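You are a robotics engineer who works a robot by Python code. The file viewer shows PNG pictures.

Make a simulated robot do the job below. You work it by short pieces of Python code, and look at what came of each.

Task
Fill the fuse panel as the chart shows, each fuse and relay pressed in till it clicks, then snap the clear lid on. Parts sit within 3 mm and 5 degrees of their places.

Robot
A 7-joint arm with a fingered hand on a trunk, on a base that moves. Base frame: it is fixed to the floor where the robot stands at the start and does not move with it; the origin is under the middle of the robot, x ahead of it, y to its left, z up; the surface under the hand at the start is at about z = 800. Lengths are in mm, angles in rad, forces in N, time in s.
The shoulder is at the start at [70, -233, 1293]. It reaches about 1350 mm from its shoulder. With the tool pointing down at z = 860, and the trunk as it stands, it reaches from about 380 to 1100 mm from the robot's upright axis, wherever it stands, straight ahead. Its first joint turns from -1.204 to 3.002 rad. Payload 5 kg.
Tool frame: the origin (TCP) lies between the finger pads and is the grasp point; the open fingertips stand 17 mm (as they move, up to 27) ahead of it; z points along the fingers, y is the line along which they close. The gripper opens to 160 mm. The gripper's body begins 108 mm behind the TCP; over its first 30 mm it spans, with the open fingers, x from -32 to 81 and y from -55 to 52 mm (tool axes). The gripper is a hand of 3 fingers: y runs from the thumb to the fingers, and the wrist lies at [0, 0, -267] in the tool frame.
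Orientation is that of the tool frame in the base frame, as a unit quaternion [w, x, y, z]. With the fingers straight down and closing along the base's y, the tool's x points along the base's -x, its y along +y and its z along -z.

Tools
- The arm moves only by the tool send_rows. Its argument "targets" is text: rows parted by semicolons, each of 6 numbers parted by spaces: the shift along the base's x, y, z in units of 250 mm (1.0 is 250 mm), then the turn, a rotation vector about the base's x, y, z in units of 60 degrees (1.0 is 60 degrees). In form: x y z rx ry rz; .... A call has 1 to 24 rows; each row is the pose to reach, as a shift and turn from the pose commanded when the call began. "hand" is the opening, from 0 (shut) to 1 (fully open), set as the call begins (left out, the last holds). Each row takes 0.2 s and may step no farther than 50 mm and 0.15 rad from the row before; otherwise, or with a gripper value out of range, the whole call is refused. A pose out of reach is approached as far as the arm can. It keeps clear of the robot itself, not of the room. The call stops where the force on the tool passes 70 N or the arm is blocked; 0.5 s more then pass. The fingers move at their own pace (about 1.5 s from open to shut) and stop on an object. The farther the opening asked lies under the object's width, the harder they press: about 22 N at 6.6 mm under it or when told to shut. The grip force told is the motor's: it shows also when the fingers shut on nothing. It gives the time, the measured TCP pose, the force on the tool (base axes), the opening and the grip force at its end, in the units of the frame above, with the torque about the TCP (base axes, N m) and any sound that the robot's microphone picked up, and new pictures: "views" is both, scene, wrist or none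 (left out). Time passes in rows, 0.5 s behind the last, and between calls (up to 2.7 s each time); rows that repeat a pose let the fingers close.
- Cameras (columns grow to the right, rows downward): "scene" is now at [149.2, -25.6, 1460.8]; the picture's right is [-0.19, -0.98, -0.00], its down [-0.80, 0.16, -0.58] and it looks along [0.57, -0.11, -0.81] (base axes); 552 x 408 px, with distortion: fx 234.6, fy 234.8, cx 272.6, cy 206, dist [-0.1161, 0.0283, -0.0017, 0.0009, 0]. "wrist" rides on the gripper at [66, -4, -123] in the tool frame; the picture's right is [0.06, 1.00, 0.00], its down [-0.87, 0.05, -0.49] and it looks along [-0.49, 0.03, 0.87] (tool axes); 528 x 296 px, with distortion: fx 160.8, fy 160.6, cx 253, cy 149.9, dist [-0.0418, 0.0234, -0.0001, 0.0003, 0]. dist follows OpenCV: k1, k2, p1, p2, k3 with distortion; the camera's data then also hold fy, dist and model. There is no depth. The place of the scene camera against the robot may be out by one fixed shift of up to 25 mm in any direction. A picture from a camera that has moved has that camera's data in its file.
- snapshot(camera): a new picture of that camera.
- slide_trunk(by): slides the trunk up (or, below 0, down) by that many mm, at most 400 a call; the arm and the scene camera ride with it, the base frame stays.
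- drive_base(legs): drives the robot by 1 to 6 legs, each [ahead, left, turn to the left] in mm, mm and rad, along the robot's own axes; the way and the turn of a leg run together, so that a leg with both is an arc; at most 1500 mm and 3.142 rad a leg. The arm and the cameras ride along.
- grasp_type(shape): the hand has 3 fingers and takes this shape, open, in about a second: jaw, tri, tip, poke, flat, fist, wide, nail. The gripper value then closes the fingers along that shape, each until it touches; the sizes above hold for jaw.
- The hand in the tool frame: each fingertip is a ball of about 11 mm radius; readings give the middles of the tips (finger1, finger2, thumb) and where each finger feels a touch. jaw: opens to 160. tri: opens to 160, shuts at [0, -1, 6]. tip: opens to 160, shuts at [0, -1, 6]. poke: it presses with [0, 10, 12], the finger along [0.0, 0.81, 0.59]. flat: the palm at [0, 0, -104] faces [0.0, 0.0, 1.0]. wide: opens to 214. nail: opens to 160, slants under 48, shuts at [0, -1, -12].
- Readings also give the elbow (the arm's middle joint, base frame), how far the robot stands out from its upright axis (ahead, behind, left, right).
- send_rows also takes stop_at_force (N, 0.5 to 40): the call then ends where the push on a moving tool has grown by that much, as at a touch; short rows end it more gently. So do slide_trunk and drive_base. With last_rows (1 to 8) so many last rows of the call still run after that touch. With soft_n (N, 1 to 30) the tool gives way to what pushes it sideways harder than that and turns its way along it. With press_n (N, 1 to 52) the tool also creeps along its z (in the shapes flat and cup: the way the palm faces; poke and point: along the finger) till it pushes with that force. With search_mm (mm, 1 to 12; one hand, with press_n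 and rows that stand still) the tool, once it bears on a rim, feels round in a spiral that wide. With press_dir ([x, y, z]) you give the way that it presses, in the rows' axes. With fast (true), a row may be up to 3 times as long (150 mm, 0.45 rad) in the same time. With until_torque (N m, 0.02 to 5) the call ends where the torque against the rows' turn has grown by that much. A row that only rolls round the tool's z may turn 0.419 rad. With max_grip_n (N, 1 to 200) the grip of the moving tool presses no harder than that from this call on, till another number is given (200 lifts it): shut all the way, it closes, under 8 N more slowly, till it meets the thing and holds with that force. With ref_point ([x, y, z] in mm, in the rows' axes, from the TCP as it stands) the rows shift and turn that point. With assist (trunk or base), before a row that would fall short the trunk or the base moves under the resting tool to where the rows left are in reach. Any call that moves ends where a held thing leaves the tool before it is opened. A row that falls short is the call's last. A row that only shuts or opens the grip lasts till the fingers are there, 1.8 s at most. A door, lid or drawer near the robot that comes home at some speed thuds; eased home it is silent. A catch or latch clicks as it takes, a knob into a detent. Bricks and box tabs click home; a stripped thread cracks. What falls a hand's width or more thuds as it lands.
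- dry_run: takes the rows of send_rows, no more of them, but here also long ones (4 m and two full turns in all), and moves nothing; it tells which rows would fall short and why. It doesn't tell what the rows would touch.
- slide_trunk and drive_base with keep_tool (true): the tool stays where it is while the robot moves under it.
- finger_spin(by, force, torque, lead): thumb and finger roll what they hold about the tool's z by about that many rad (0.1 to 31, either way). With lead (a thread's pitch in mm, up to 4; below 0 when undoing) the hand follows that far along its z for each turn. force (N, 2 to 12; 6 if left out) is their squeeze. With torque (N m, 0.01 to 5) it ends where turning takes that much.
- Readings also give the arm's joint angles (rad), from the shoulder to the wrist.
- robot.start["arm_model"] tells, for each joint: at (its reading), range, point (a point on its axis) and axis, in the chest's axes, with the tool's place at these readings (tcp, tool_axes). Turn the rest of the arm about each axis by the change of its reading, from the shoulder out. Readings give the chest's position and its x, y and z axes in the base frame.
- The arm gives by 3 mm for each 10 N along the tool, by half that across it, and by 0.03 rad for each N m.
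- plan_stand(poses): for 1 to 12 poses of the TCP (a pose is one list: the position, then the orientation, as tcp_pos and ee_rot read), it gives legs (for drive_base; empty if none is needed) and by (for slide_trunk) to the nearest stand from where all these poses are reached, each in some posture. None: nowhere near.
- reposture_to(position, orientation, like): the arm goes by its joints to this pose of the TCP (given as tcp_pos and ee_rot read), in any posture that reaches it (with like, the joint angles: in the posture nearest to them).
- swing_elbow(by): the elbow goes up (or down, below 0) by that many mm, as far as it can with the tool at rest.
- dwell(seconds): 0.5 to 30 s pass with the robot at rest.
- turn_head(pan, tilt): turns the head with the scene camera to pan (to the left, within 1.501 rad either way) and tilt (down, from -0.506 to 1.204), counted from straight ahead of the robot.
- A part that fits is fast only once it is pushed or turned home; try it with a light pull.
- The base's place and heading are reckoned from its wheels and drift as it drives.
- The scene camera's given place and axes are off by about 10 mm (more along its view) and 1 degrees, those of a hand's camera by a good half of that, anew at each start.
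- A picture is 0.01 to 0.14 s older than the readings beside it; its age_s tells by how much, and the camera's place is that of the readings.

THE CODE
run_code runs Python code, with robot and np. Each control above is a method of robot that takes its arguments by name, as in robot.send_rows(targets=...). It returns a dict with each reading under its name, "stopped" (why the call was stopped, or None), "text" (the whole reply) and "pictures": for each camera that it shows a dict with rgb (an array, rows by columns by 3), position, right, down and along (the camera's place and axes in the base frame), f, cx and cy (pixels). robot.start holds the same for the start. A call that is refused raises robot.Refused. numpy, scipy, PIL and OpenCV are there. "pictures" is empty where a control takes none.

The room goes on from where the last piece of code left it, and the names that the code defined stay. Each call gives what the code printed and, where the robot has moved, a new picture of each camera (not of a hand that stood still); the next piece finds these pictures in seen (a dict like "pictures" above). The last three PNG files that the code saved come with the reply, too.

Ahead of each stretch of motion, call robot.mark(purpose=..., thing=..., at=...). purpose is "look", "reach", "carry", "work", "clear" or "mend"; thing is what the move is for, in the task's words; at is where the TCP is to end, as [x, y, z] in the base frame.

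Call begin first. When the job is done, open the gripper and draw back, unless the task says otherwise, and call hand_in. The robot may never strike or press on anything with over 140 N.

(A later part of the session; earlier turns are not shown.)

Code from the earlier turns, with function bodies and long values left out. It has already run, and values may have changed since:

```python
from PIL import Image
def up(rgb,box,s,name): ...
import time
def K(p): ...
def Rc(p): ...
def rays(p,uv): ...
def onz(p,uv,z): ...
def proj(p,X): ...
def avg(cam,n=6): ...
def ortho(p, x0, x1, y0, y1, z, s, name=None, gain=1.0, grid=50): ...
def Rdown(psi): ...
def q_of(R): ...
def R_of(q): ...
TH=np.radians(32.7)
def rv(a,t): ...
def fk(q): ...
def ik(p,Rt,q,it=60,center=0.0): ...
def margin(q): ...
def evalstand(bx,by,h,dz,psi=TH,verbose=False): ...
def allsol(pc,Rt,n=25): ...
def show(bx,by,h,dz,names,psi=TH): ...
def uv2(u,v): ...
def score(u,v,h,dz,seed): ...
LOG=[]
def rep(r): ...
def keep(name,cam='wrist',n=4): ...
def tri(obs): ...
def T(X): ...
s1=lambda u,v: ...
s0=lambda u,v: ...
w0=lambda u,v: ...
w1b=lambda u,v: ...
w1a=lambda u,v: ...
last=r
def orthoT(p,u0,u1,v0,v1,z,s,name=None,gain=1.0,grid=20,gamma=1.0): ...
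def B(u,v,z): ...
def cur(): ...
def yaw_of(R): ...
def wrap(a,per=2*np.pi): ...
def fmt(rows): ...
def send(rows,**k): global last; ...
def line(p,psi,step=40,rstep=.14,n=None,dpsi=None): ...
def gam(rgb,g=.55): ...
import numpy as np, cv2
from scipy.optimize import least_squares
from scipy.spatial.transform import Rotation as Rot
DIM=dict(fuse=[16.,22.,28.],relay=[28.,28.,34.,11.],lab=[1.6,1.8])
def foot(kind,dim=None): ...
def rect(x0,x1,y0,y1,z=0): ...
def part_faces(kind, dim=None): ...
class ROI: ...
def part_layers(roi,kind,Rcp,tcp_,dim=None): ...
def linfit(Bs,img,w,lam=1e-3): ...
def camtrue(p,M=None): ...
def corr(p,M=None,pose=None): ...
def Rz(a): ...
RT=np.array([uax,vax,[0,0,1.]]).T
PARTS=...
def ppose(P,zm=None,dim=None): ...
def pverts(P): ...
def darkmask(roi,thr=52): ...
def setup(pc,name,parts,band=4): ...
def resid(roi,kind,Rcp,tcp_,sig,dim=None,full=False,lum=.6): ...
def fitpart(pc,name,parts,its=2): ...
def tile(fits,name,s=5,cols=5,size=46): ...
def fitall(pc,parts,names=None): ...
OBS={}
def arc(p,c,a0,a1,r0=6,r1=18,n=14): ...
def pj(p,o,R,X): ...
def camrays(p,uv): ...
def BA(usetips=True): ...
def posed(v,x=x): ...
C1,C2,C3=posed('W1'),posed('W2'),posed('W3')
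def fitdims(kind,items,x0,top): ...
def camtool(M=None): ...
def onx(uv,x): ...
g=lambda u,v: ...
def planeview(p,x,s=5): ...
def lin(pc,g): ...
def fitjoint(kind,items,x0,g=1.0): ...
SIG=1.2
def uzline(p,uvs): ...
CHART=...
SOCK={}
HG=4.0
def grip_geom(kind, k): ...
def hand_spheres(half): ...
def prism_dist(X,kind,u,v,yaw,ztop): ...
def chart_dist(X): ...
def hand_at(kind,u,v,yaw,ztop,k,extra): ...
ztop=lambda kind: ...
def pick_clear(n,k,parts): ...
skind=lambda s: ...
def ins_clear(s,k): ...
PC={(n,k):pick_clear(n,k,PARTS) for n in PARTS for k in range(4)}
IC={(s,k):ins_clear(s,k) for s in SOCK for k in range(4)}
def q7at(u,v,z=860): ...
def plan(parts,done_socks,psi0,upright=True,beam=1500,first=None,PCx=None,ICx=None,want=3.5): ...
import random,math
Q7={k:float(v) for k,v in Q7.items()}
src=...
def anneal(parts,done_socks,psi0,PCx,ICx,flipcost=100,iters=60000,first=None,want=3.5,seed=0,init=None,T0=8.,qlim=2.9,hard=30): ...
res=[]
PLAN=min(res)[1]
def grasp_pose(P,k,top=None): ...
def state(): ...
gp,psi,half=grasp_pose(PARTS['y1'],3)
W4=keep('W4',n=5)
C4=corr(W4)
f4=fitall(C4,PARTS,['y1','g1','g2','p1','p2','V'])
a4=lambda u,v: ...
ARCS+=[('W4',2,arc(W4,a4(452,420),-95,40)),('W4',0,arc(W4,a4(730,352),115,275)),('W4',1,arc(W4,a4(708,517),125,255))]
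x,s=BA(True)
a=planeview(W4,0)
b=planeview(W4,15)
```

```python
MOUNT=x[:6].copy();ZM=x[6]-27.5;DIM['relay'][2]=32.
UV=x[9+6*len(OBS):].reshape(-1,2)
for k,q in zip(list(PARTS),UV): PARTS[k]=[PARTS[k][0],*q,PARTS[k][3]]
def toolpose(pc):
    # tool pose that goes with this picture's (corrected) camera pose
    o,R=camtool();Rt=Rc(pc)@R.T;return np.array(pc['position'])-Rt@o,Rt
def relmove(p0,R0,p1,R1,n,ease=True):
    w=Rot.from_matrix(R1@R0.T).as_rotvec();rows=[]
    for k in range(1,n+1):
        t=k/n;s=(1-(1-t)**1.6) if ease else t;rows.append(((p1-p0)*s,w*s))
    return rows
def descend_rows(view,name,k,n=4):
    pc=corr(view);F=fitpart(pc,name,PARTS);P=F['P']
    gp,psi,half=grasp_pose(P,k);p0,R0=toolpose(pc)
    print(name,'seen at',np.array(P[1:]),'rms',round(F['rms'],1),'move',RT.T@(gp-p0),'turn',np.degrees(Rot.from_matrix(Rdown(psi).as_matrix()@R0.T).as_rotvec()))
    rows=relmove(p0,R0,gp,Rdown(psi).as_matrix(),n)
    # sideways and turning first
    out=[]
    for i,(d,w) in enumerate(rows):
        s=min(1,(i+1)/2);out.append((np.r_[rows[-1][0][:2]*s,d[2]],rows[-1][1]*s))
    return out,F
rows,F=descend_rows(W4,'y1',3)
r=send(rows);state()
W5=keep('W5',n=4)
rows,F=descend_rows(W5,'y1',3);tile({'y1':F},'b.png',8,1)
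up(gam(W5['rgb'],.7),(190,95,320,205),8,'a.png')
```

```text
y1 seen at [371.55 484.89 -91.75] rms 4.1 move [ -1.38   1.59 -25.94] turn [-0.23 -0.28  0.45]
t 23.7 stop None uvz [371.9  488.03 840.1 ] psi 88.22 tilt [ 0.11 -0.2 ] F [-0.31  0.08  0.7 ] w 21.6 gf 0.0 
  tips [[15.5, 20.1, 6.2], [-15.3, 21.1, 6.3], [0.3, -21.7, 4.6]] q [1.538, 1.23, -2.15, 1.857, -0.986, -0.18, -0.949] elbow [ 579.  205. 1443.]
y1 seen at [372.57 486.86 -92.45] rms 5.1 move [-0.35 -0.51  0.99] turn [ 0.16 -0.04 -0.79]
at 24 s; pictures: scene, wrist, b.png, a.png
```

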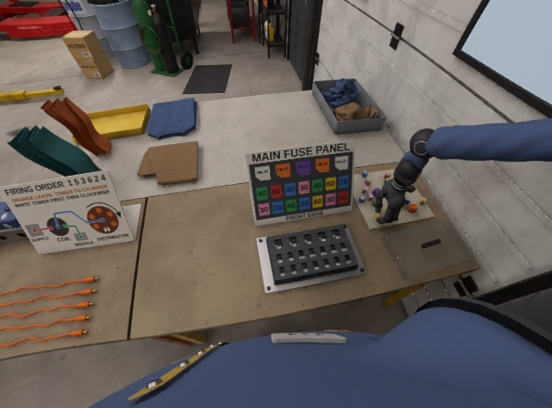

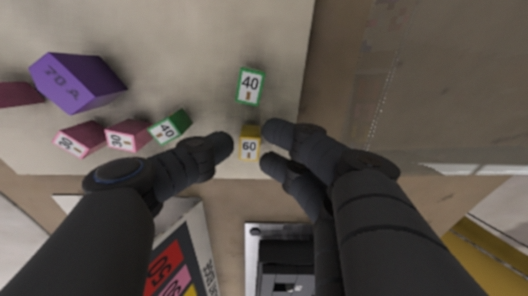

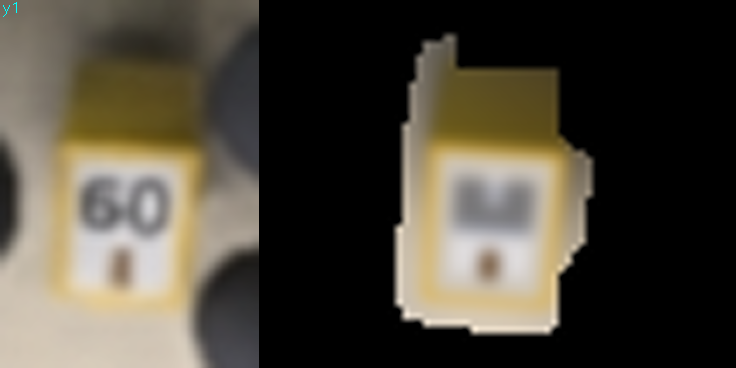

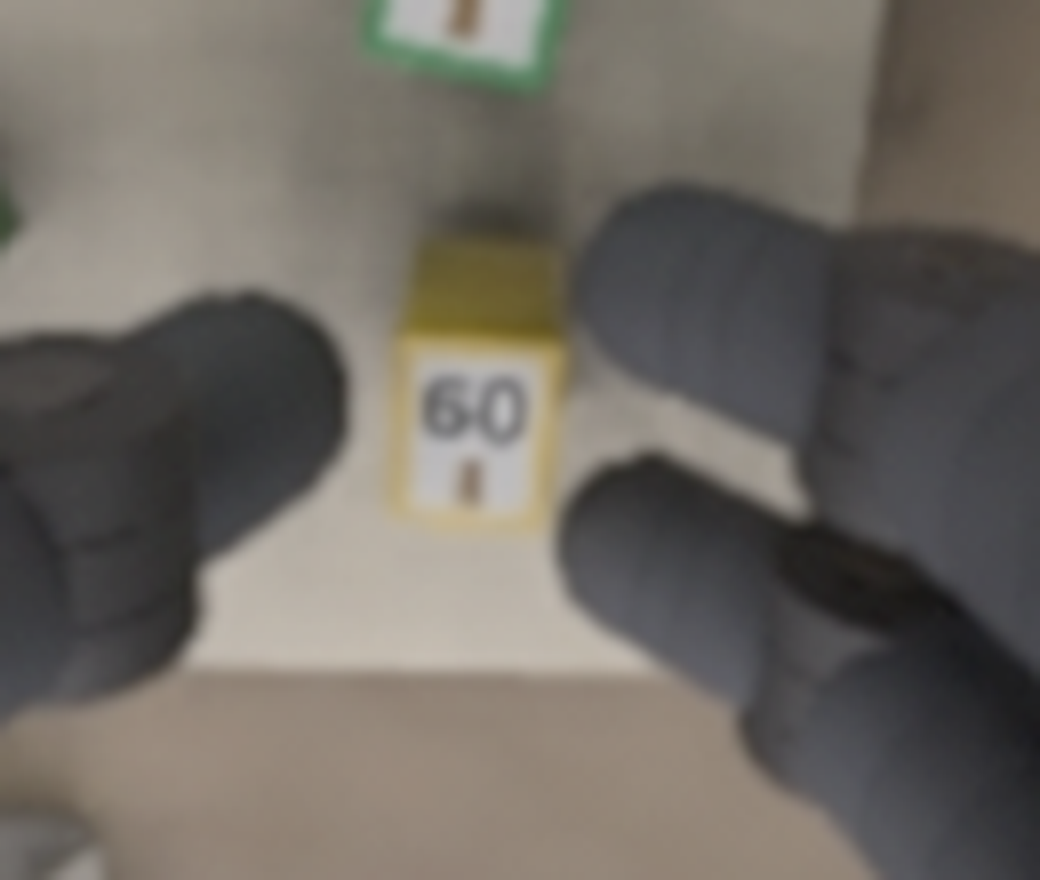

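```python
d=rows[-1][0].copy();d[2]=0
r=send([(d,np.zeros(3))]*3,hand=0);state();print(r['text'])
W6=keep('W6',n=4)
up(gam(W6['rgb'],.7),(190,95,320,205),8,'a.png')
```

```text
t 25.1 stop None uvz [371.28 486.89 840.2 ] psi 88.22 tilt [ 0.11 -0.2 ] F [-0.4   0.49  1.  ] w 10.0 gf 15.2 
  tips [[15.3, 9.5, 3.8], [-15.0, 16.6, 6.4], [0.3, -13.1, 2.8]] q [1.538, 1.232, -2.15, 1.861, -0.986, -0.182, -0.948] elbow [ 578.  201. 1441.]
   {'mean force': [0.13, 0.14, 0.14], 'touch': [[8.5, 6.7, 3.8], [-13.7, 8.5, 5.5], [-3.1, -4.8, 4.0]]}
t: 25.1
tcp_pos: [610.3, -49.4, 840.2]
ee_rot: [0.002, 0.87, -0.493, 0.0]
force: [0.2, 0.6, 1.0]
mean force: [0.13, 0.14, 0.14]
ft_torque: [0.02, -0.02, -0.01]
gripper_width: 10.0
finger_force: 15.2
shape: tip
fingertips: [[15.3, 9.5, 3.8], [-15.0, 16.6, 6.4], [0.3, -13.1, 2.8]]
touch: [[8.5, 6.7, 3.8], [-13.7, 8.5, 5.5], [-3.1, -4.8, 4.0]]
joint angles: [1.538, 1.232, -2.15, 1.861, -0.986, -0.182, -0.948]
elbow: [480.8, -377.6, 1440.8]
joints allow a turn about the tool's z of: [4.014, -2.094]
trunk travel left (down, up): [-863.0, 77.0]
robot x, y, heading: [-169.7, 93.8, 0.584]
stands out: [653.0, 280.0, 280.0, 853.0]
chest position: [-162.5, 88.7, 1469.8]
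chest axes: [[0.834, 0.5518, -0.0032], [-0.5518, 0.834, 0.0059], [0.0059, -0.0032, 1.0]]
head pan, tilt: [-0.195, 0.946]
at 25 s; pictures: scene, wrist, a.png
```

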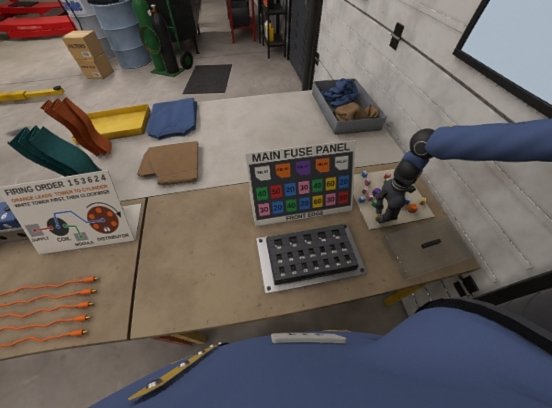

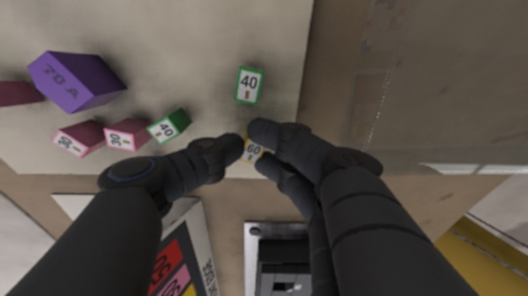

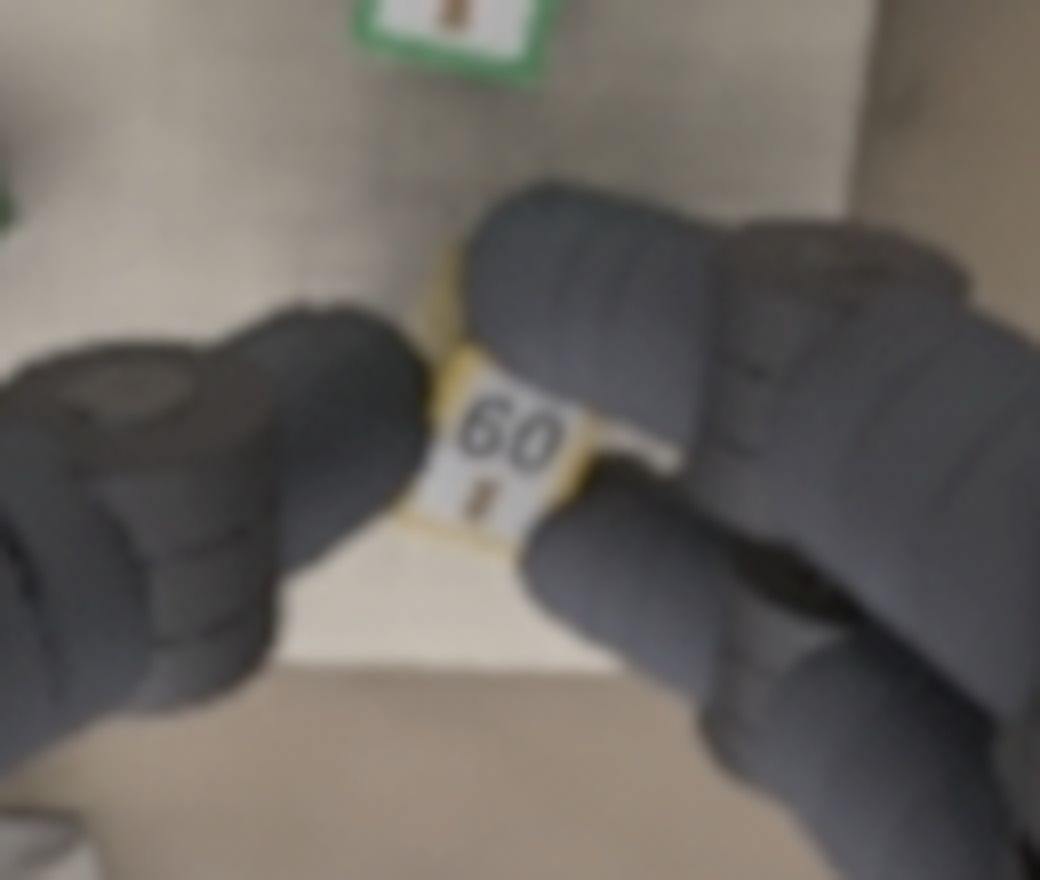

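```python
def tip_cover(roi,tips,rad=10.5,grow=0.):
    o,R=camtool();m=np.zeros_like(roi.nx);d=np.stack([roi.nx,roi.ny,np.ones_like(roi.nx)],-1);d/=np.linalg.norm(d,axis=-1,keepdims=True)
    for i,t in enumerate(np.array(tips)):
        s=-1 if i==2 else 1
        for a in np.linspace(0,1,6):
            c=((t+a*np.array([0,s*17.,-18.]))-o)@R
            m=np.maximum(m,(np.linalg.norm(np.cross(d,c),axis=-1)<rad+grow).astype(np.float32))
    return m
FLIP=np.diag([-1.,1,-1])     # part upright in the tool frame, part +y along tool +y
def held_R(x): return Rot.from_rotvec([np.radians(x[4]),np.radians(x[5]),0]).as_matrix()@FLIP@Rz(np.radians(x[3]))
def fitheld(view,kind,x0,free=(0,1,2,3,4,5),tips=None,its=2,prior=(5,5,2,10,4,4),band=3,grow=.3):
    # x: top's middle in the tool frame, yaw (deg, seen from above), tilts about tool x and y (deg)
    o,R=camtool();x0=np.array(x0,float);x=x0.copy();free=list(free);F,H=foot(kind);V=np.r_[np.c_[F,np.zeros(len(F))],np.c_[F,np.full(len(F),-H)]]
    for it in range(its):
        uv=pj(view,o,R,V@held_R(x).T+x[:3]);roi=ROI(view,(*(uv.min(0)-8),*(uv.max(0)+9)))
        L,D,sil=part_layers(roi,kind,R.T@held_R(x),R.T@(x[:3]-o))
        w=cv2.dilate((roi.down(sil,.3)>.5).astype(np.uint8),cv2.getStructuringElement(cv2.MORPH_ELLIPSE,(2*band+1,)*2)).astype(float)
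        w[roi.down(tip_cover(roi,view['tips'] if tips is None else tips,grow=grow),1.0)>.1]=0
        roi.wt=w;Y,X=np.mgrid[-1:1:roi.h*1j,-1:1:roi.w*1j];roi.poly=[np.ones_like(X),X,Y,X*X,X*Y,Y*Y];roi.sh=[]
        xs=x.copy();sc=np.array([1,1,2,4,3,3.])
        def full(d):
            y=xs.copy();y[free]+=d*sc[free];return y
        def f(d):
            y=full(d);return np.r_[resid(roi,kind,R.T@held_R(y),R.T@(y[:3]-o),SIG),((y-x0)/prior)[free]*12]
        def jac(d):
            f0=f(d);return np.stack([(f(d+.08*e)-f0)/.08 for e in np.eye(len(free))],1)
        s=least_squares(f,np.zeros(len(free)),jac,loss='soft_l1',f_scale=6,max_nfev=15,xtol=1e-3,ftol=1e-4);x=full(s.x)
    sd=np.zeros(6);sd[free]=np.sqrt(np.diag(np.linalg.inv(s.jac.T@s.jac)))*12*sc[free]
    return dict(x=x,sd=sd,rms=float(np.sqrt(np.mean(s.fun**2))),roi=roi,model=resid(roi,kind,R.T@held_R(x),R.T@(x[:3]-o),SIG,full=True))
h5=fitheld(W5,'fuse',[0,0,2,90,0,0]);print(h5['x'],h5['sd'],h5['rms'])
h5b=fitheld(W5,'fuse',[0,0,2,90,0,0],free=(0,1,2,3));print(h5b['x'],h5b['sd'],h5b['rms'])
h6=fitheld(W6,'fuse',[-3,2,2,70,0,0]);print(h6['x'],h6['sd'],h6['rms'])
tile(dict(a=h5,b=h6),'a.png',8,2)
```

```text
[-0.28  0.47  0.83 89.6  -1.2   0.37] [0.43 0.04 0.8  0.44 0.87 0.71] 5.309708942486383
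[-0.42  0.48  1.08 89.37  0.    0.  ] [0.39 0.04 0.74 0.41 0.   0.  ] 5.3069753058871285
[-1.16  3.3  -1.51 70.87  5.94  2.02] [1.02 0.09 1.76 0.89 1.37 1.74] 5.390376489581244
at 25 s; pictures: a.png
```

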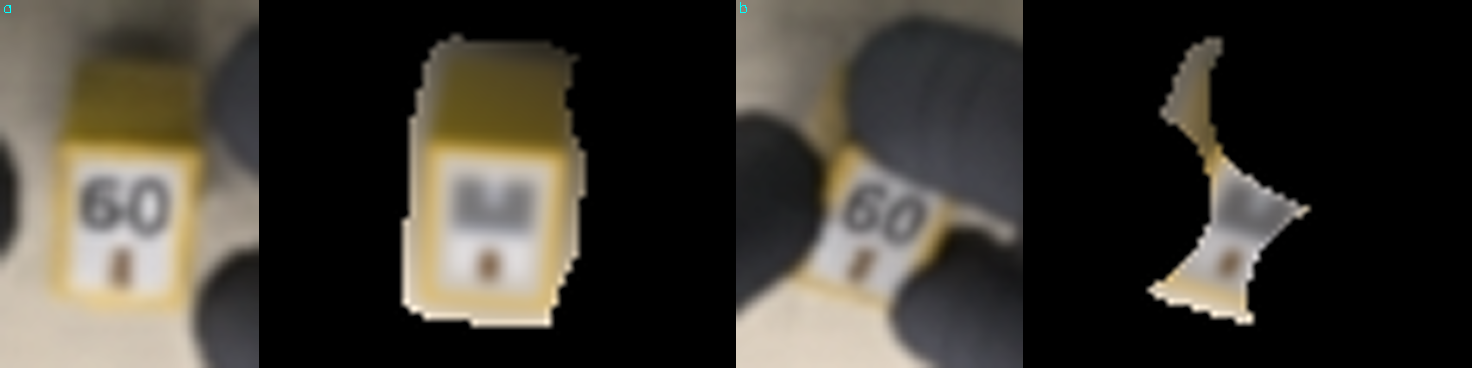

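```python
RE=9.5;ZTOPT=1.5   # tip radius in contact; the part's top in the tool frame
def grip(kind,k,mode):
    F,H=foot(kind);wd=DIM[kind][1] if k%2==0 else DIM[kind][0]
    if mode=='V':
        off,half=0,(wd+2*RE)/2
        return np.array([0.1,-.5,ZTOPT,-90.*k,0,0]),half
    D=wd+2*RE;s=np.arcsin(15/D);sg=1 if mode=='P1' else -1
    x=np.array([sg*7.6+.2,-.5,ZTOPT,-90.*k+sg*np.degrees(s),0,0])
    return x,np.sqrt(D*D-225)/2
def hand_spheres(halves):
    S=[]
    for (x,s),half in zip(((15,1),(-15,1),(0,-1)),halves):
        tip=np.array([x,s*half-.5,5.5]);dip=tip+[0,s*16.,-18.5];pip=np.array([x,s*(half*.5+52),-50.]);base=np.array([x,s*38.,-112.])
        for a,b,r0,r1,n in ((tip,dip,10,10.5,7),(dip,pip,11.5,15,7),(pip,base,15,16,5)):
            for t in np.linspace(0,1,n): S.append([*(a+(b-a)*t),r0+(r1-r0)*t])
    S+=[[0,22,-140,36],[0,-22,-140,36],[62,0,-122,22],[0,0,-200,45],[0,0,-267,52],[0,0,-330,60]]
    return np.array(S)
def tool_for(u,v,yaw,top,xh):
    # tool pose (table axes) that puts a part held as xh upright at u, v, yaw with its top at this height
    Rt=Rz(np.radians(yaw))@held_R(xh).T;return np.array([u,v,top])-Rt@xh[:3],Rt
def hand_at(kind,u,v,yaw,top,k,mode,extra):
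    xh,half=grip(kind,k,mode);c,Rt=tool_for(u,v,yaw,top,xh);S=hand_spheres([half+extra]*3)
    if mode!='V': S=np.r_[S,hand_spheres([half,10.5,half] if mode=='P1' else [10.5,half,half])]
    return c+S[:,:3]@Rt.T,S[:,3]
def opts(kind): return [(k,m) for k in range(4) for m in (('P1','P2') if kind=='fuse' else (('P1','P2','V') if k in (0,3) else ('P1','P2')))]
def pick_clear(n,k,mode,parts):
    P=parts[n];X,r=hand_at(P[0],*P[1:],ztop(P[0]),k,mode,3.0)
    d={m:float((prism_dist(X,Q[0],*Q[1:],ztop(Q[0]))-r).min()) for m,Q in parts.items() if m!=n}
    d['fixed']=float(min((chart_dist(X)-r).min()-8,(760-X[:,0]-r).min()-8));return d
def ins_clear(s,k,mode):
    kd=skind(s);X,r=hand_at(kd,*SOCK[s],0,840+foot(kd)[1],k,mode,2.0)
    return {m:float((prism_dist(X,skind(m),*SOCK[m],0,840+foot(skind(m))[1])-r).min()) for m in SOCK if m!=s}
PARTS['y1']=['fuse',369.5,483.5,-111.]
PC={(n,o):pick_clear(n,*o,PARTS) for n in PARTS for o in opts(PARTS[n][0])};IC={(s,o):ins_clear(s,*o) for s in SOCK for o in opts(skind(s))}
for n in PARTS: print(n,[(o,{m:round(d,1) for m,d in PC[n,o].items() if d<3.5}) for o in opts(PARTS[n][0]) if o[1]!='P2'])
for s in ('F4','F11','R3'): print(s,[(o,{m:round(d,1) for m,d in IC[s,o].items() if d<4}) for o in opts(skind(s)) if o[1]!='P2'])
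```

```text
y1 [((0, 'P1'), {}), ((1, 'P1'), {'g1': -5.1}), ((2, 'P1'), {}), ((3, 'P1'), {})]
g1 [((0, 'P1'), {'y1': 1.5}), ((1, 'P1'), {}), ((2, 'P1'), {'y1': 2.1}), ((3, 'P1'), {'y1': -3.8})]
g2 [((0, 'P1'), {'p1': -7.5}), ((1, 'P1'), {}), ((2, 'P1'), {'p1': -7.6, 'V': -1.9}), ((3, 'P1'), {'p1': -4.9, 'b1': 2.2})]
p1 [((0, 'P1'), {'g2': -2.0, 'p2': 3.3, 'V': -10.2}), ((1, 'P1'), {'b1': 1.1, 'p2': -8.1, 'V': 3.2}), ((2, 'P1'), {'g2': -1.5, 'b1': -10.1, 'p2': 2.7, 'V': 2.3}), ((3, 'P1'), {'g2': -10.1, 'b1': 0.5})]
b1 [((0, 'P1'), {'p1': -5.4, 'fixed': -23.0}), ((1, 'P1'), {'p1': -6.0, 'fixed': -2.4}), ((2, 'P1'), {'p1': -5.8, 'fixed': -23.0}), ((3, 'P1'), {'fixed': 0.5})]
p2 [((0, 'P1'), {'V': -9.0}), ((1, 'P1'), {'p1': 0.3, 'p3': 2.3, 'V': 3.4}), ((2, 'P1'), {'fixed': -1.1}), ((3, 'P1'), {'p1': 0.0})]
p3 [((0, 'P1'), {'p2': -2.1, 'b2': -2.1}), ((1, 'P1'), {}), ((2, 'P1'), {'b2': -2.3}), ((3, 'P1'), {'b2': 2.3})]
b2 [((0, 'P1'), {'p3': -1.3}), ((1, 'P1'), {'p3': 3.4}), ((2, 'P1'), {'p3': -1.1}), ((3, 'P1'), {})]
V [((0, 'P1'), {'p1': 0.2}), ((0, 'V'), {}), ((1, 'P1'), {'p1': -4.0}), ((2, 'P1'), {}), ((3, 'P1'), {'p1': -4.2, 'p2': -3.4}), ((3, 'V'), {'p1': -0.6})]
b3 [((0, 'P1'), {'W1': -9.5}), ((1, 'P1'), {'g3': -1.8, 'W1': -5.2}), ((2, 'P1'), {'g3': -4.2, 'W1': -9.5}), ((3, 'P1'), {'g3': -2.1})]
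g3 [((0, 'P1'), {'b3': 0.2, 'W1': -0.2}), ((1, 'P1'), {'b3': -1.8, 'r2': -4.4}), ((2, 'P1'), {'r2': 0.3}), ((3, 'P1'), {'b3': -1.7, 'r2': -4.0})]
r2 [((0, 'P1'), {}), ((1, 'P1'), {'g3': -5.2}), ((2, 'P1'), {'g3': 3.4}), ((3, 'P1'), {'g3': -1.0})]
W1 [((0, 'P1'), {'b3': -2.8}), ((0, 'V'), {'b3': -1.5}), ((1, 'P1'), {}), ((2, 'P1'), {'b3': -3.2}), ((3, 'P1'), {'b3': 1.5}), ((3, 'V'), {})]
W2 [((0, 'P1'), {'O2': -5.5}), ((0, 'V'), {}), ((1, 'P1'), {}), ((2, 'P1'), {}), ((3, 'P1'), {}), ((3, 'V'), {'O2': -1.9})]
O2 [((0, 'P1'), {}), ((0, 'V'), {'W2': -4.3}), ((1, 'P1'), {'W2': -3.4}), ((2, 'P1'), {}), ((3, 'P1'), {}), ((3, 'V'), {})]
r1 [((0, 'P1'), {'b4': -10.1, 'O1': 2.5}), ((1, 'P1'), {'O1': -4.1}), ((2, 'P1'), {}), ((3, 'P1'), {'O1': -4.5})]
b4 [((0, 'P1'), {'O1': 2.5}), ((1, 'P1'), {'r1': -2.0, 'O1': 2.3}), ((2, 'P1'), {'O1': -10.2}), ((3, 'P1'), {'r1': 0.4, 'O1': 1.7})]
O1 [((0, 'P1'), {'b4': -4.8}), ((0, 'V'), {'b4': -0.1}), ((1, 'P1'), {'r1': 0.9, 'b4': -2.7}), ((2, 'P1'), {'b4': -5.1}), ((3, 'P1'), {}), ((3, 'V'), {})]
y2 [((0, 'P1'), {}), ((1, 'P1'), {}), ((2, 'P1'), {}), ((3, 'P1'), {})]
F4 [((0, 'P1'), {'F11': 0.8, 'F5': -6.6}), ((1, 'P1'), {'F3': -2.1, 'F11': -0.9, 'F5': -2.3}), ((2, 'P1'), {'F3': -6.6, 'F11': 0.6}), ((3, 'P1'), {'F3': -2.3, 'F5': -2.1})]
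F11 [((0, 'P1'), {'F4': 0.6, 'F12': -6.6, 'R3': -0.2}), ((1, 'P1'), {'F10': -2.1, 'F12': -2.3, 'R3': 2.6}), ((2, 'P1'), {'F10': -6.6, 'F4': 0.8, 'R3': -0.3}), ((3, 'P1'), {'F10': -2.3, 'F4': -0.9, 'F12': -2.1})]
R3 [((0, 'P1'), {'R4': 2.8}), ((0, 'V'), {}), ((1, 'P1'), {'R2': 0.8, 'R4': 0.7}), ((2, 'P1'), {'R2': 2.8}), ((3, 'P1'), {'R2': 0.7, 'R4': 0.8}), ((3, 'V'), {'R2': 0.3, 'R4': 0.4})]
at 25 s; pictures: none, as the robot has not moved
```

```python
src=r'''
def anneal(parts,done_socks,psi0,PCx,ICx,flipcost=100,iters=60000,first=None,want=3.,wanti=2.,seed=0,init=None,T0=15.,qlim=2.85,hard=30,mcost=dict(P1=0,P2=4,V=0)):
    rnd=random.Random(seed);names=list(parts)
    pen=lambda d:(want-d)**2*.4+(hard if d<.8 else 0)
    peni=lambda d:(wanti-d)**2*.6+(hard if d<.3 else 0)
    OPT={}
    for n in names:
        kd=parts[n][0]
        for s in SOCK:
            if s in done_socks or CHART[s]!=n[0]: continue
            L=[]
            for o in opts(kd):
                k,m=o;yh=grip(kd,k,m)[0][3]
                base=float(wrap(np.radians(parts[n][3]-90-yh)-Q7[n])+Q7[n])
                if abs(Q7[n]-base)>qlim: continue
                pl=[(a,pen(d),d) for a,d in PCx[n,o].items() if d<want and a in parts]
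                c0=mcost[m]+(pen(PCx[n,o]['fixed']) if PCx[n,o]['fixed']<want else 0)
                for ki in ((k,) if (kd=='relay' or flipcost>=100) else (k,(k+2)%4)):
                    pi_=float(wrap(np.radians(-90-grip(kd,ki,m)[0][3])-Q7[s])+Q7[s])
                    if abs(Q7[s]-pi_)>qlim: continue
                    il=[(a,peni(d),d) for a,d in ICx[s,(ki,m)].items() if d<wanti]
                    L.append((c0+(flipcost if ki!=k else 0)+.5*max(abs(pi_-base),1.2),base,pi_,pl,il,o,ki))
            OPT[n,s]=L
    def ev(order,asg,out=False):
        rem=set(names);done=set(done_socks);tot=0;psi=psi0;seq=[]
        for n in order:
            s=asg[n];rem.discard(n);bc=1e3;b=None
            for O in OPT[n,s]:
                c=O[0]+.5*max(abs(O[1]-psi),1.2)
                if c>=bc: continue
                for a,p,d in O[3]:
                    if a in rem: c+=p
                for a,p,d in O[4]:
                    if a in done: c+=p
                if c<bc: bc=c;b=O
            if out: seq.append((n,b[5][0],s,b[6],b[5][1],round(math.degrees(b[1])),round(math.degrees(b[2])),round(min([d for a,p,d in b[3] if a in rem]+[9,PCx[n,b[5]]['fixed']]),1),round(min([d for a,p,d in b[4] if a in done]+[9]),1)))
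            tot+=bc;psi=b[2];done.add(s)
        if first and order[0] not in first: tot+=60
        return (tot,seq) if out else tot
    if init: order=[q[0] for q in init];asg={q[0]:q[2] for q in init}
    else:
        order=names[:];rnd.shuffle(order);free=[s for s in SOCK if s not in done_socks];rnd.shuffle(free);asg={}
        for n in names: asg[n]=next(s for s in free if CHART[s]==n[0]);free.remove(asg[n])
    c=ev(order,asg);best=(c,order[:],dict(asg))
    for i in range(iters):
        Tm=T0*(.1/T0)**(i/iters);o2=order[:];a2=asg
        if rnd.random()<.35:
            n=rnd.choice(names);same=[m for m in names if m[0]==n[0] and m!=n]
            if not same: continue
            m=rnd.choice(same);a2=dict(asg);a2[n],a2[m]=a2[m],a2[n]
            if rnd.random()<.5: i1,i2=o2.index(n),o2.index(m);o2[i1],o2[i2]=m,n
        else: o2.insert(rnd.randrange(len(o2)),o2.pop(rnd.randrange(len(o2))))
        c2=ev(o2,a2)
        if c2<c or rnd.random()<math.exp((c-c2)/Tm):
            order,asg,c=o2,a2,c2
            if c<best[0]: best=(c,order[:],dict(asg))
    return ev(best[1],best[2],True)
'''
exec(src)
for fc in (100,2):
    res=[]
    for sd in range(4):
        t0=time.time();res.append(anneal(PARTS,[],1.54,PC,IC,flipcost=fc,first=['y1'],seed=sd,iters=100000));print(res[-1][0],res[-1][1][0],time.time()-t0)
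    PLAN=min(res)[1]
    for q in PLAN: print(q)
```

```text
148.15054500241018 ('y1', 3, 'F13', 3, 'P1', 43, 154, 9, 9) 14.509475469589233
129.47049683056096 ('y1', 3, 'F5', 3, 'P1', 43, 154, 9, 9) 15.090026617050171
140.92787906693258 ('y1', 3, 'F5', 3, 'P1', 43, 154, 9, 9) 14.201943397521973
135.5085067934149 ('y1', 3, 'F13', 3, 'P1', 43, 154, 9, 9) 13.469537734985352
('y1', 3, 'F5', 3, 'P1', 43, 154, 9, 9)
('O1', 3, 'R2', 3, 'P1', 158, 161, 9, 9)
('W1', 3, 'R5', 3, 'V', 100, 180, 9, 9)
('g2', 1, 'F12', 1, 'P1', 184, -26, 9, 9)
('y2', 2, 'F13', 2, 'P2', -103, 112, 9, 9)
('b1', 3, 'F14', 3, 'P1', 65, 154, 0.5, -2.3)
('p1', 2, 'F11', 2, 'P1', 57, 68, 2.3, 9)
('V', 2, 'R3', 2, 'P1', -80, 71, 9, 9)
('p2', 2, 'F6', 2, 'P2', 64, 112, 2.2, 0.7)
('b2', 0, 'F4', 0, 'P2', 130, -68, 9, 0.7)
('r2', 2, 'F7', 2, 'P2', -141, 112, 2.6, 0.7)
('b4', 2, 'F10', 2, 'P1', 126, 68, 9, 9)
('g3', 2, 'F3', 2, 'P1', -13, 68, 9, 0.6)
('b3', 2, 'F2', 2, 'P1', -26, 68, 9, 9)
('r1', 2, 'F9', 2, 'P1', 55, 68, 9, 0.8)
('g1', 2, 'F8', 2, 'P1', -33, 68, 9, 9)
('W2', 2, 'R1', 2, 'P1', 116, 71, 9, 9)
('O2', 0, 'R4', 0, 'V', 59, -90, 9, 9)
('p3', 2, 'F1', 2, 'P1', -98, 68, 9, 0.6)
101.81039967343523 ('y1', 3, 'F5', 3, 'P1', 43, 154, 9, 9) 20.73729157447815
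136.70703326962467 ('y1', 3, 'F5', 3, 'P1', 43, 154, 9, 9) 20.640967845916748
104.33505359866412 ('y1', 3, 'F13', 3, 'P1', 43, 154, 9, 9) 24.23721170425415
101.81039967343523 ('y1', 3, 'F5', 3, 'P1', 43, 154, 9, 9) 22.786450624465942
('y1', 3, 'F5', 3, 'P1', 43, 154, 9, 9)
('O1', 3, 'R2', 3, 'P1', 158, 161, 9, 9)
('W1', 3, 'R5', 3, 'V', 100, 180, 9, 9)
('g2', 1, 'F12', 1, 'P1', 184, -26, 9, 9)
('y2', 2, 'F13', 2, 'P2', -103, 112, 9, 9)
('b4', 2, 'F4', 2, 'P1', 126, 68, 9, 9)
('g1', 2, 'F3', 2, 'P1', -33, 68, 9, 9)
('p3', 0, 'F11', 0, 'P2', 126, -68, 9, 0.7)
('b2', 2, 'F10', 2, 'P1', -94, 68, 9, 0.8)
('r2', 0, 'F9', 2, 'P1', -5, 68, 9, 9)
('g3', 2, 'F8', 2, 'P1', -13, 68, 9, 9)
('b3', 2, 'F2', 2, 'P1', -26, 68, 9, 0.6)
('V', 2, 'R3', 2, 'P1', -80, 71, 9, 9)
('W2', 2, 'R1', 2, 'P1', 116, 71, 9, 9)
('O2', 0, 'R4', 0, 'V', 59, -90, 9, 9)
('p1', 0, 'F1', 2, 'P1', -123, 68, 9, 0.6)
('p2', 2, 'F6', 2, 'P2', 64, 112, 9, 0.7)
('r1', 2, 'F7', 2, 'P2', 99, 112, 9, 9)
('b1', 3, 'F14', 3, 'P2', 117, 206, 9, -2.2)
at 25 s; pictures: none, as the robot has not moved
```

```python
src2=src.replace("pen=lambda d:(want-d)**2*.4+(hard if d<.8 else 0)","pen=lambda d:(want-d)*.6+hard*min(max(1.5-d,0),3+.1*(1.5-d))").replace("peni=lambda d:(wanti-d)**2*.6+(hard if d<.3 else 0)","peni=lambda d:(wanti-d)*.6+hard*min(max(.5-d,0),3+.1*(.5-d))")
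exec(src2)
import os;print(os.cpu_count())
res=[]
for sd in range(8):
    t0=time.time();res.append(anneal(PARTS,[],1.54,PC,IC,flipcost=100,first=['y1'],seed=sd,iters=150000,hard=4,T0=6,mcost=dict(P1=0,P2=1,V=0)));print(round(res[-1][0],1),res[-1][1][0],round(time.time()-t0))
PLAN=min(res)[1]
for q in PLAN: print(q)
```

```text
2
63.6 ('y1', 3, 'F5', 3, 'P1', 43, 154, 9, 9) 25
63.9 ('y1', 3, 'F13', 3, 'P1', 43, 154, 9, 9) 24
61.7 ('y1', 3, 'F5', 3, 'P1', 43, 154, 9, 9) 23
65.4 ('y1', 3, 'F5', 3, 'P1', 43, 154, 9, 9) 23
63.7 ('y1', 3, 'F5', 3, 'P1', 43, 154, 9, 9) 23
63.1 ('y1', 3, 'F5', 3, 'P1', 43, 154, 9, 9) 23
61.7 ('y1', 3, 'F5', 3, 'P1', 43, 154, 9, 9) 26
62.0 ('y1', 3, 'F5', 3, 'P1', 43, 154, 9, 9) 24
('y1', 3, 'F5', 3, 'P1', 43, 154, 9, 9)
('b1', 3, 'F4', 3, 'P1', 65, 154, 0.5, -2.1)
('g2', 1, 'F12', 1, 'P1', 184, -26, 9, 9)
('y2', 2, 'F13', 2, 'P2', -103, 112, 9, 9)
('p1', 2, 'F11', 2, 'P1', 57, 68, 2.3, 0.8)
('g1', 2, 'F3', 2, 'P1', -33, 68, 9, 9)
('V', 3, 'R3', 3, 'V', 29, 180, 9, 9)
('b4', 2, 'F14', 2, 'P2', 170, 112, 9, 9)
('p2', 2, 'F6', 2, 'P2', 64, 112, 2.2, 0.7)
('W1', 3, 'R5', 3, 'V', 100, 180, 9, 9)
('b2', 0, 'F10', 0, 'P2', 130, -68, 9, 0.7)
('r2', 2, 'F7', 2, 'P2', -141, 112, 2.6, 0.7)
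('r1', 2, 'F9', 2, 'P1', 55, 68, 9, 9)
('g3', 2, 'F8', 2, 'P1', -13, 68, 9, 9)
('W2', 1, 'R1', 1, 'P1', 26, -19, 9, 9)
('b3', 2, 'F2', 2, 'P1', -26, 68, 9, 0.6)
('O1', 2, 'R2', 2, 'P1', 68, 71, 9, 9)
('O2', 0, 'R4', 0, 'V', 59, -90, 9, 9)
('p3', 2, 'F1', 2, 'P1', -98, 68, 9, 0.6)
at 25 s; pictures: none, as the robot has not moved
```

```python
def grasp_pose(P,k,mode):
    xh,half=grip(P[0],k,mode);c,Rt=tool_for(*P[1:],ztop(P[0]),xh);return RT@c,RT@Rt,half
def psi_of(Rm): return np.arctan2(-Rm[0,1],Rm[1,1])
def opening(half,extra=3.5): return (2*(half+extra)-21.5)/160
gp,Rg,half=grasp_pose(PARTS['y1'],3,'P1');print(T(gp),np.degrees(wrap(psi_of(Rg)-TH)),half,opening(half)*160)
robot.mark(purpose='mend',thing='yellow 60 fuse',at=gp.tolist())
p0,R0=cur();d=gp+[0,0,20]-p0;dpsi=wrap(psi_of(Rg)-yaw_of(R0))
Z3=np.zeros(3)
rows=[(Z3,Z3),(Z3,Z3),(np.array([0,0,8.]),Z3),(np.array([0,0,17.]),Z3)]+[(np.r_[d[:2]*s,17+(d[2]-17)*s],np.array([0,0,dpsi*s])) for s in np.linspace(0,1,7)[1:]]
r=send(rows,hand=opening(half,4));state()
W7=keep('W7',n=3)
F=fitpart(corr(W7),'y1',PARTS);print(F['P'],F['rms']);tile({'y1':F},'b.png',8,1)
up(gam(W7['rgb'],.7),(190,85,320,195),8,'a.png')
```

```text
[363.8  488.85 838.78] 43.14809625125875 15.478695035434995 16.45739007086999
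t 28.3 stop None uvz [362.74 488.21 858.4 ] psi 42.92 tilt [0.11 0.01] F [-0.08  0.05  0.1 ] w 18.2 gf 0.1 
  tips [[15.3, 19.3, 6.3], [-14.9, 19.0, 5.8], [-0.2, -19.8, 5.5]] q [1.468, 1.246, -2.026, 1.878, -1.049, -0.201, -0.148] elbow [ 580.  195. 1441.]
['fuse', np.float64(368.01097010419824), np.float64(484.4504263951791), np.float64(-111.70863387500835)] 4.232404045269311
at 28 s; pictures: scene, wrist, b.png, a.png
```

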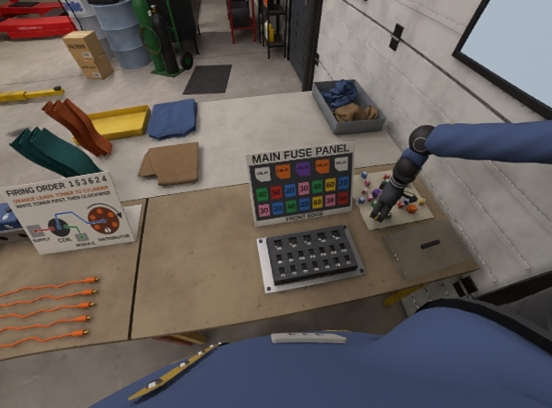

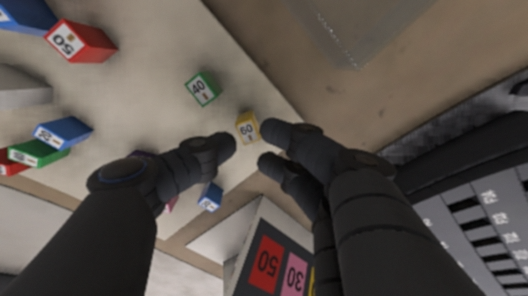

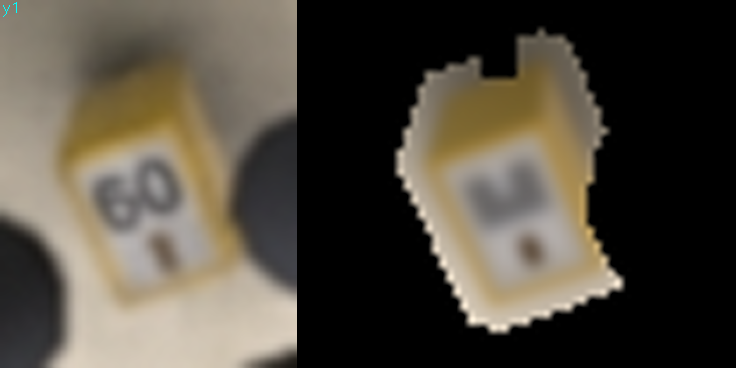

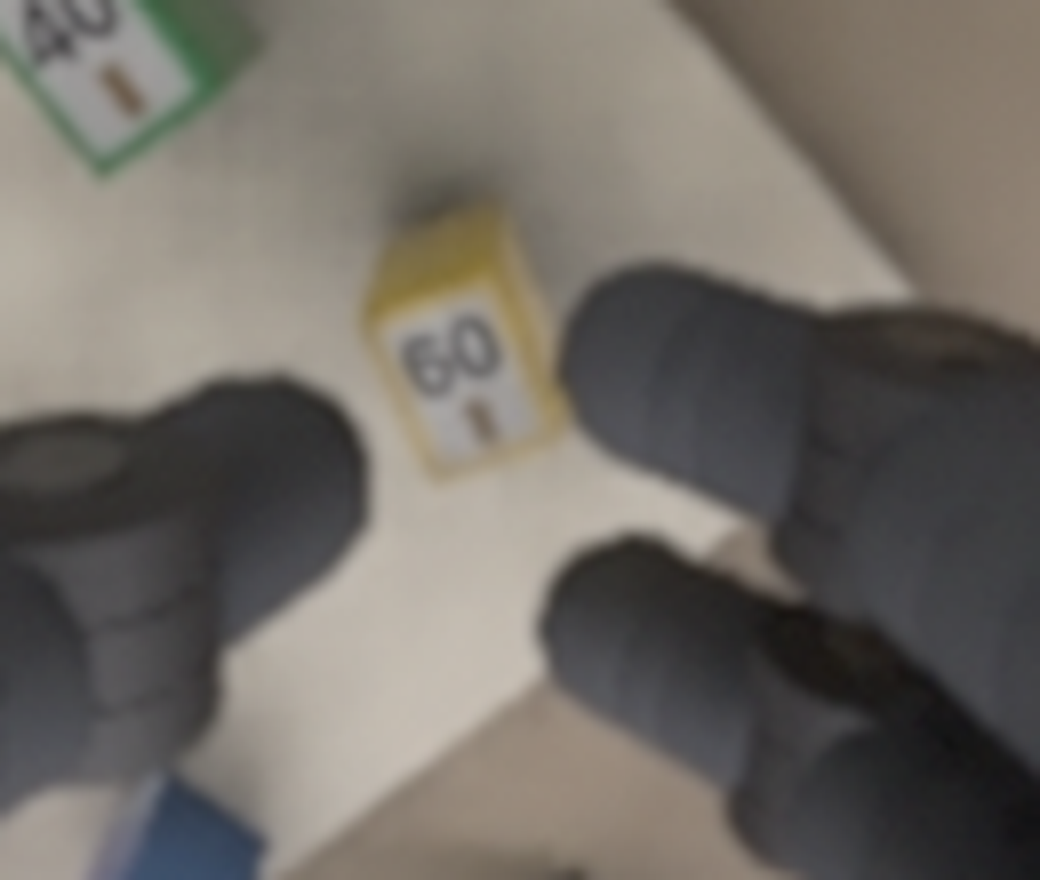

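```python
TR=dict(p=None,var=1.)
def tr_meas(p,sd=1.0):
    if TR['p'] is None: TR['p']=np.array(p,float);TR['var']=sd*sd;return
    g=TR['var']/(TR['var']+sd*sd);TR['p']=TR['p']+g*(np.array(p)-TR['p']);TR['var']*=1-g
def send(rows,**k):
    global last
    r=robot.send_rows(targets=fmt(rows),**k);last=r;LOG.append({a:b for a,b in r.items() if a!='pictures'})
    if r['stopped'] or 'press_n' in k or TR['p'] is None: TR['p']=None
    else: TR['p']=TR['p']+rows[-1][0];TR['var']+=(.15+.002*np.linalg.norm(rows[-1][0])+.3*np.linalg.norm(rows[-1][1]))**2
    tr_meas(r['tcp_pos']);return r
def look(name,n=3):
    v=keep(name,n=n);pc=corr(v);p,Rt=toolpose(pc);tr_meas(p)
    o,R=camtool();v['est']=corr(v,pose=(TR['p']+Rt@o,Rt@R));return v
def cur(): return (TR['p'] if TR['p'] is not None else np.array(last['tcp_pos'],float)).copy(),R_of(last['ee_rot'])
tr_meas(last['tcp_pos']);tr_meas(toolpose(corr(W7))[0]);o,R=camtool();Rt=toolpose(corr(W7))[1];W7['est']=corr(W7,pose=(TR['p']+Rt@o,Rt@R));print(T(TR['p']))
def descend_rows(view,name,k,mode,n=4):
    pc=view['est'];F=fitpart(pc,name,PARTS);P=F['P']
    gp,Rg,half=grasp_pose(P,k,mode);p0,R0=toolpose(pc);w=Rot.from_matrix(Rg@R0.T).as_rotvec();d=gp-p0
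    print(name,'seen at',np.array(P[1:]),'rms',round(F['rms'],1),'move',RT.T@d,'turn',np.degrees(w))
    out=[]
    for i in range(n):
        t=(i+1)/n;s=min(1,(i+1)/2);out.append((np.r_[d[:2]*s,d[2]*(1-(1-t)**1.4)],w*s))
    return out,F
rows,F=descend_rows(W7,'y1',3,'P1');PARTS['y1']=F['P']
r=send(rows);state()
W8=look('W8');rows,F=descend_rows(W8,'y1',3,'P1')
h=fitheld(W8,'fuse',grip('fuse',3,'P1')[0],free=(0,1,2,3));print(h['x'],h['sd'],grip('fuse',3,'P1'))
up(gam(W8['rgb'],.7),(190,85,320,195),8,'a.png')
```

```text
[362.76 487.94 858.04]
y1 seen at [ 367.9   484.83 -111.73] rms 4.3 move [ -0.48   2.31 -19.26] turn [ 0.17  0.31 -0.65]
t 29.5 stop None uvz [361.96 490.8  838.96] psi 42.51 tilt [ 0.02 -0.23] F [ 0.2  -0.61  0.5 ] w 18.2 gf 0.2 
  tips [[15.3, 19.3, 6.3], [-14.9, 19.0, 5.8], [-0.2, -19.8, 5.5]] q [1.436, 1.229, -2.028, 1.85, -1.019, -0.202, -0.152] elbow [ 577.  205. 1434.]
y1 seen at [ 367.36  484.84 -111.4 ] rms 4.8 move [-0.34 -0.53 -0.44] turn [0.15 0.09 0.29]
[   8.4     0.1     0.95 -243.87    0.      0.  ] [0.32 0.04 0.69 0.41 0.   0.  ] (array([   7.8 ,   -0.5 ,    1.5 , -244.15,    0.  ,    0.  ]), np.float64(15.478695035434995))
at 30 s; pictures: scene, wrist, a.png
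```

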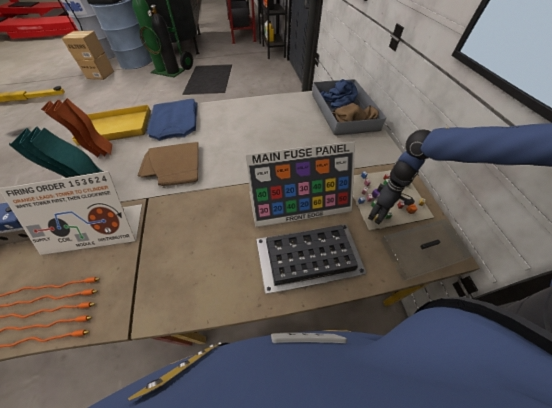

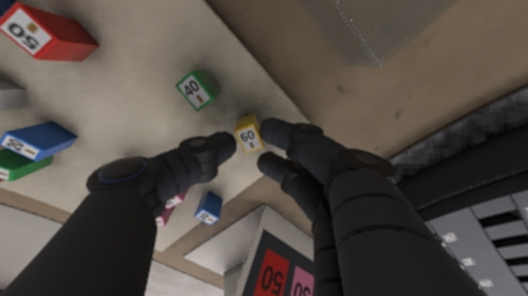

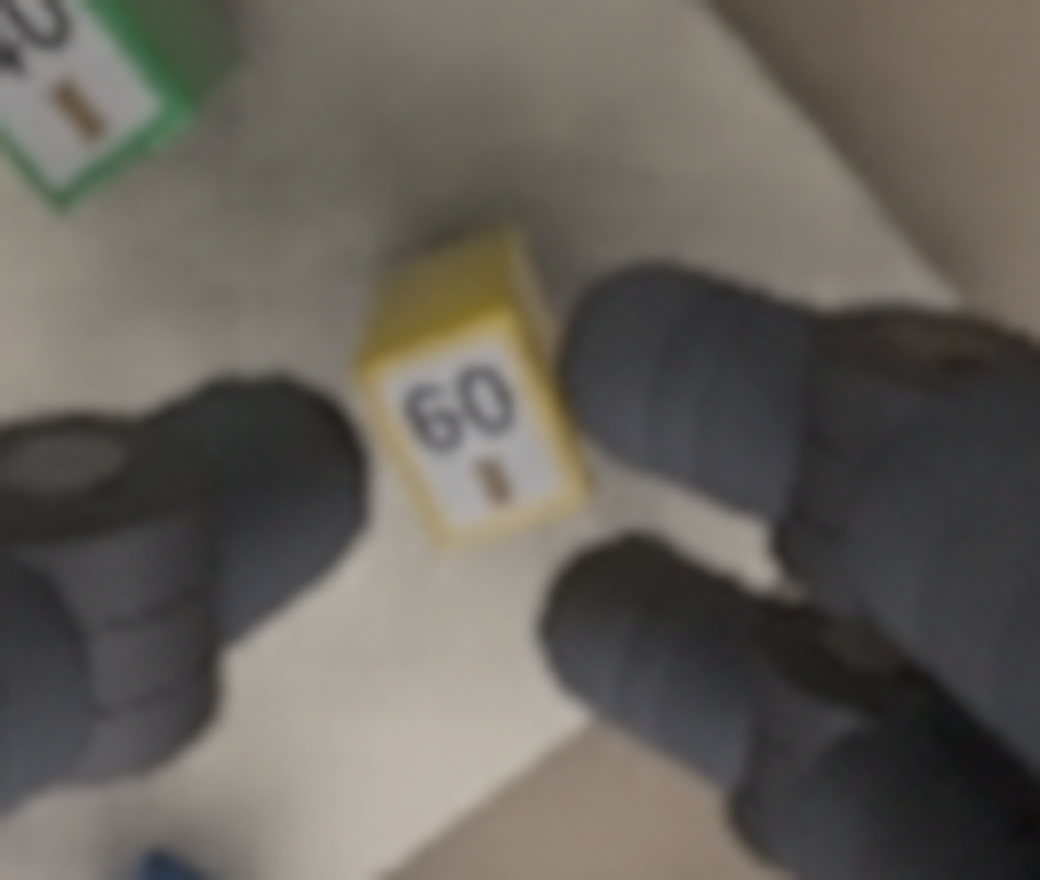

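```python
d=rows[-1][0].copy()*.8;d[2]=0
r=send([(d,Z3)]*3,hand=0);state()
W9=look('W9')
h=fitheld(W9,'fuse',grip('fuse',3,'P1')[0]);print(h['x'],h['sd'],h['rms']);tile(dict(a=h),'b.png',8,1)
up(gam(W9['rgb'],.7),(190,85,320,195),8,'a.png')
```

```text
t 30.8 stop None uvz [361.68 490.63 839.24] psi 42.51 tilt [ 0.12 -0.1 ] F [ 0.17 -0.11  0.3 ] w 6.7 gf 22.3 
  tips [[14.9, 18.3, 6.1], [-15.2, 1.6, 2.9], [-0.1, -11.7, 3.4]] q [1.436, 1.229, -2.028, 1.85, -1.018, -0.202, -0.152] elbow [ 577.  205. 1434.]
   {'mean force': [-0.31, -0.07, -0.2], 'touch': [[11.7, 10.7, 4.6], None, [2.8, -4.4, 4.4]]}
[   8.56    2.9    -0.41 -238.76    6.22   -2.99] [0.56 0.09 1.21 0.79 0.92 1.13] 4.948206770488501
at 31 s; pictures: scene, wrist, b.png, a.png
```

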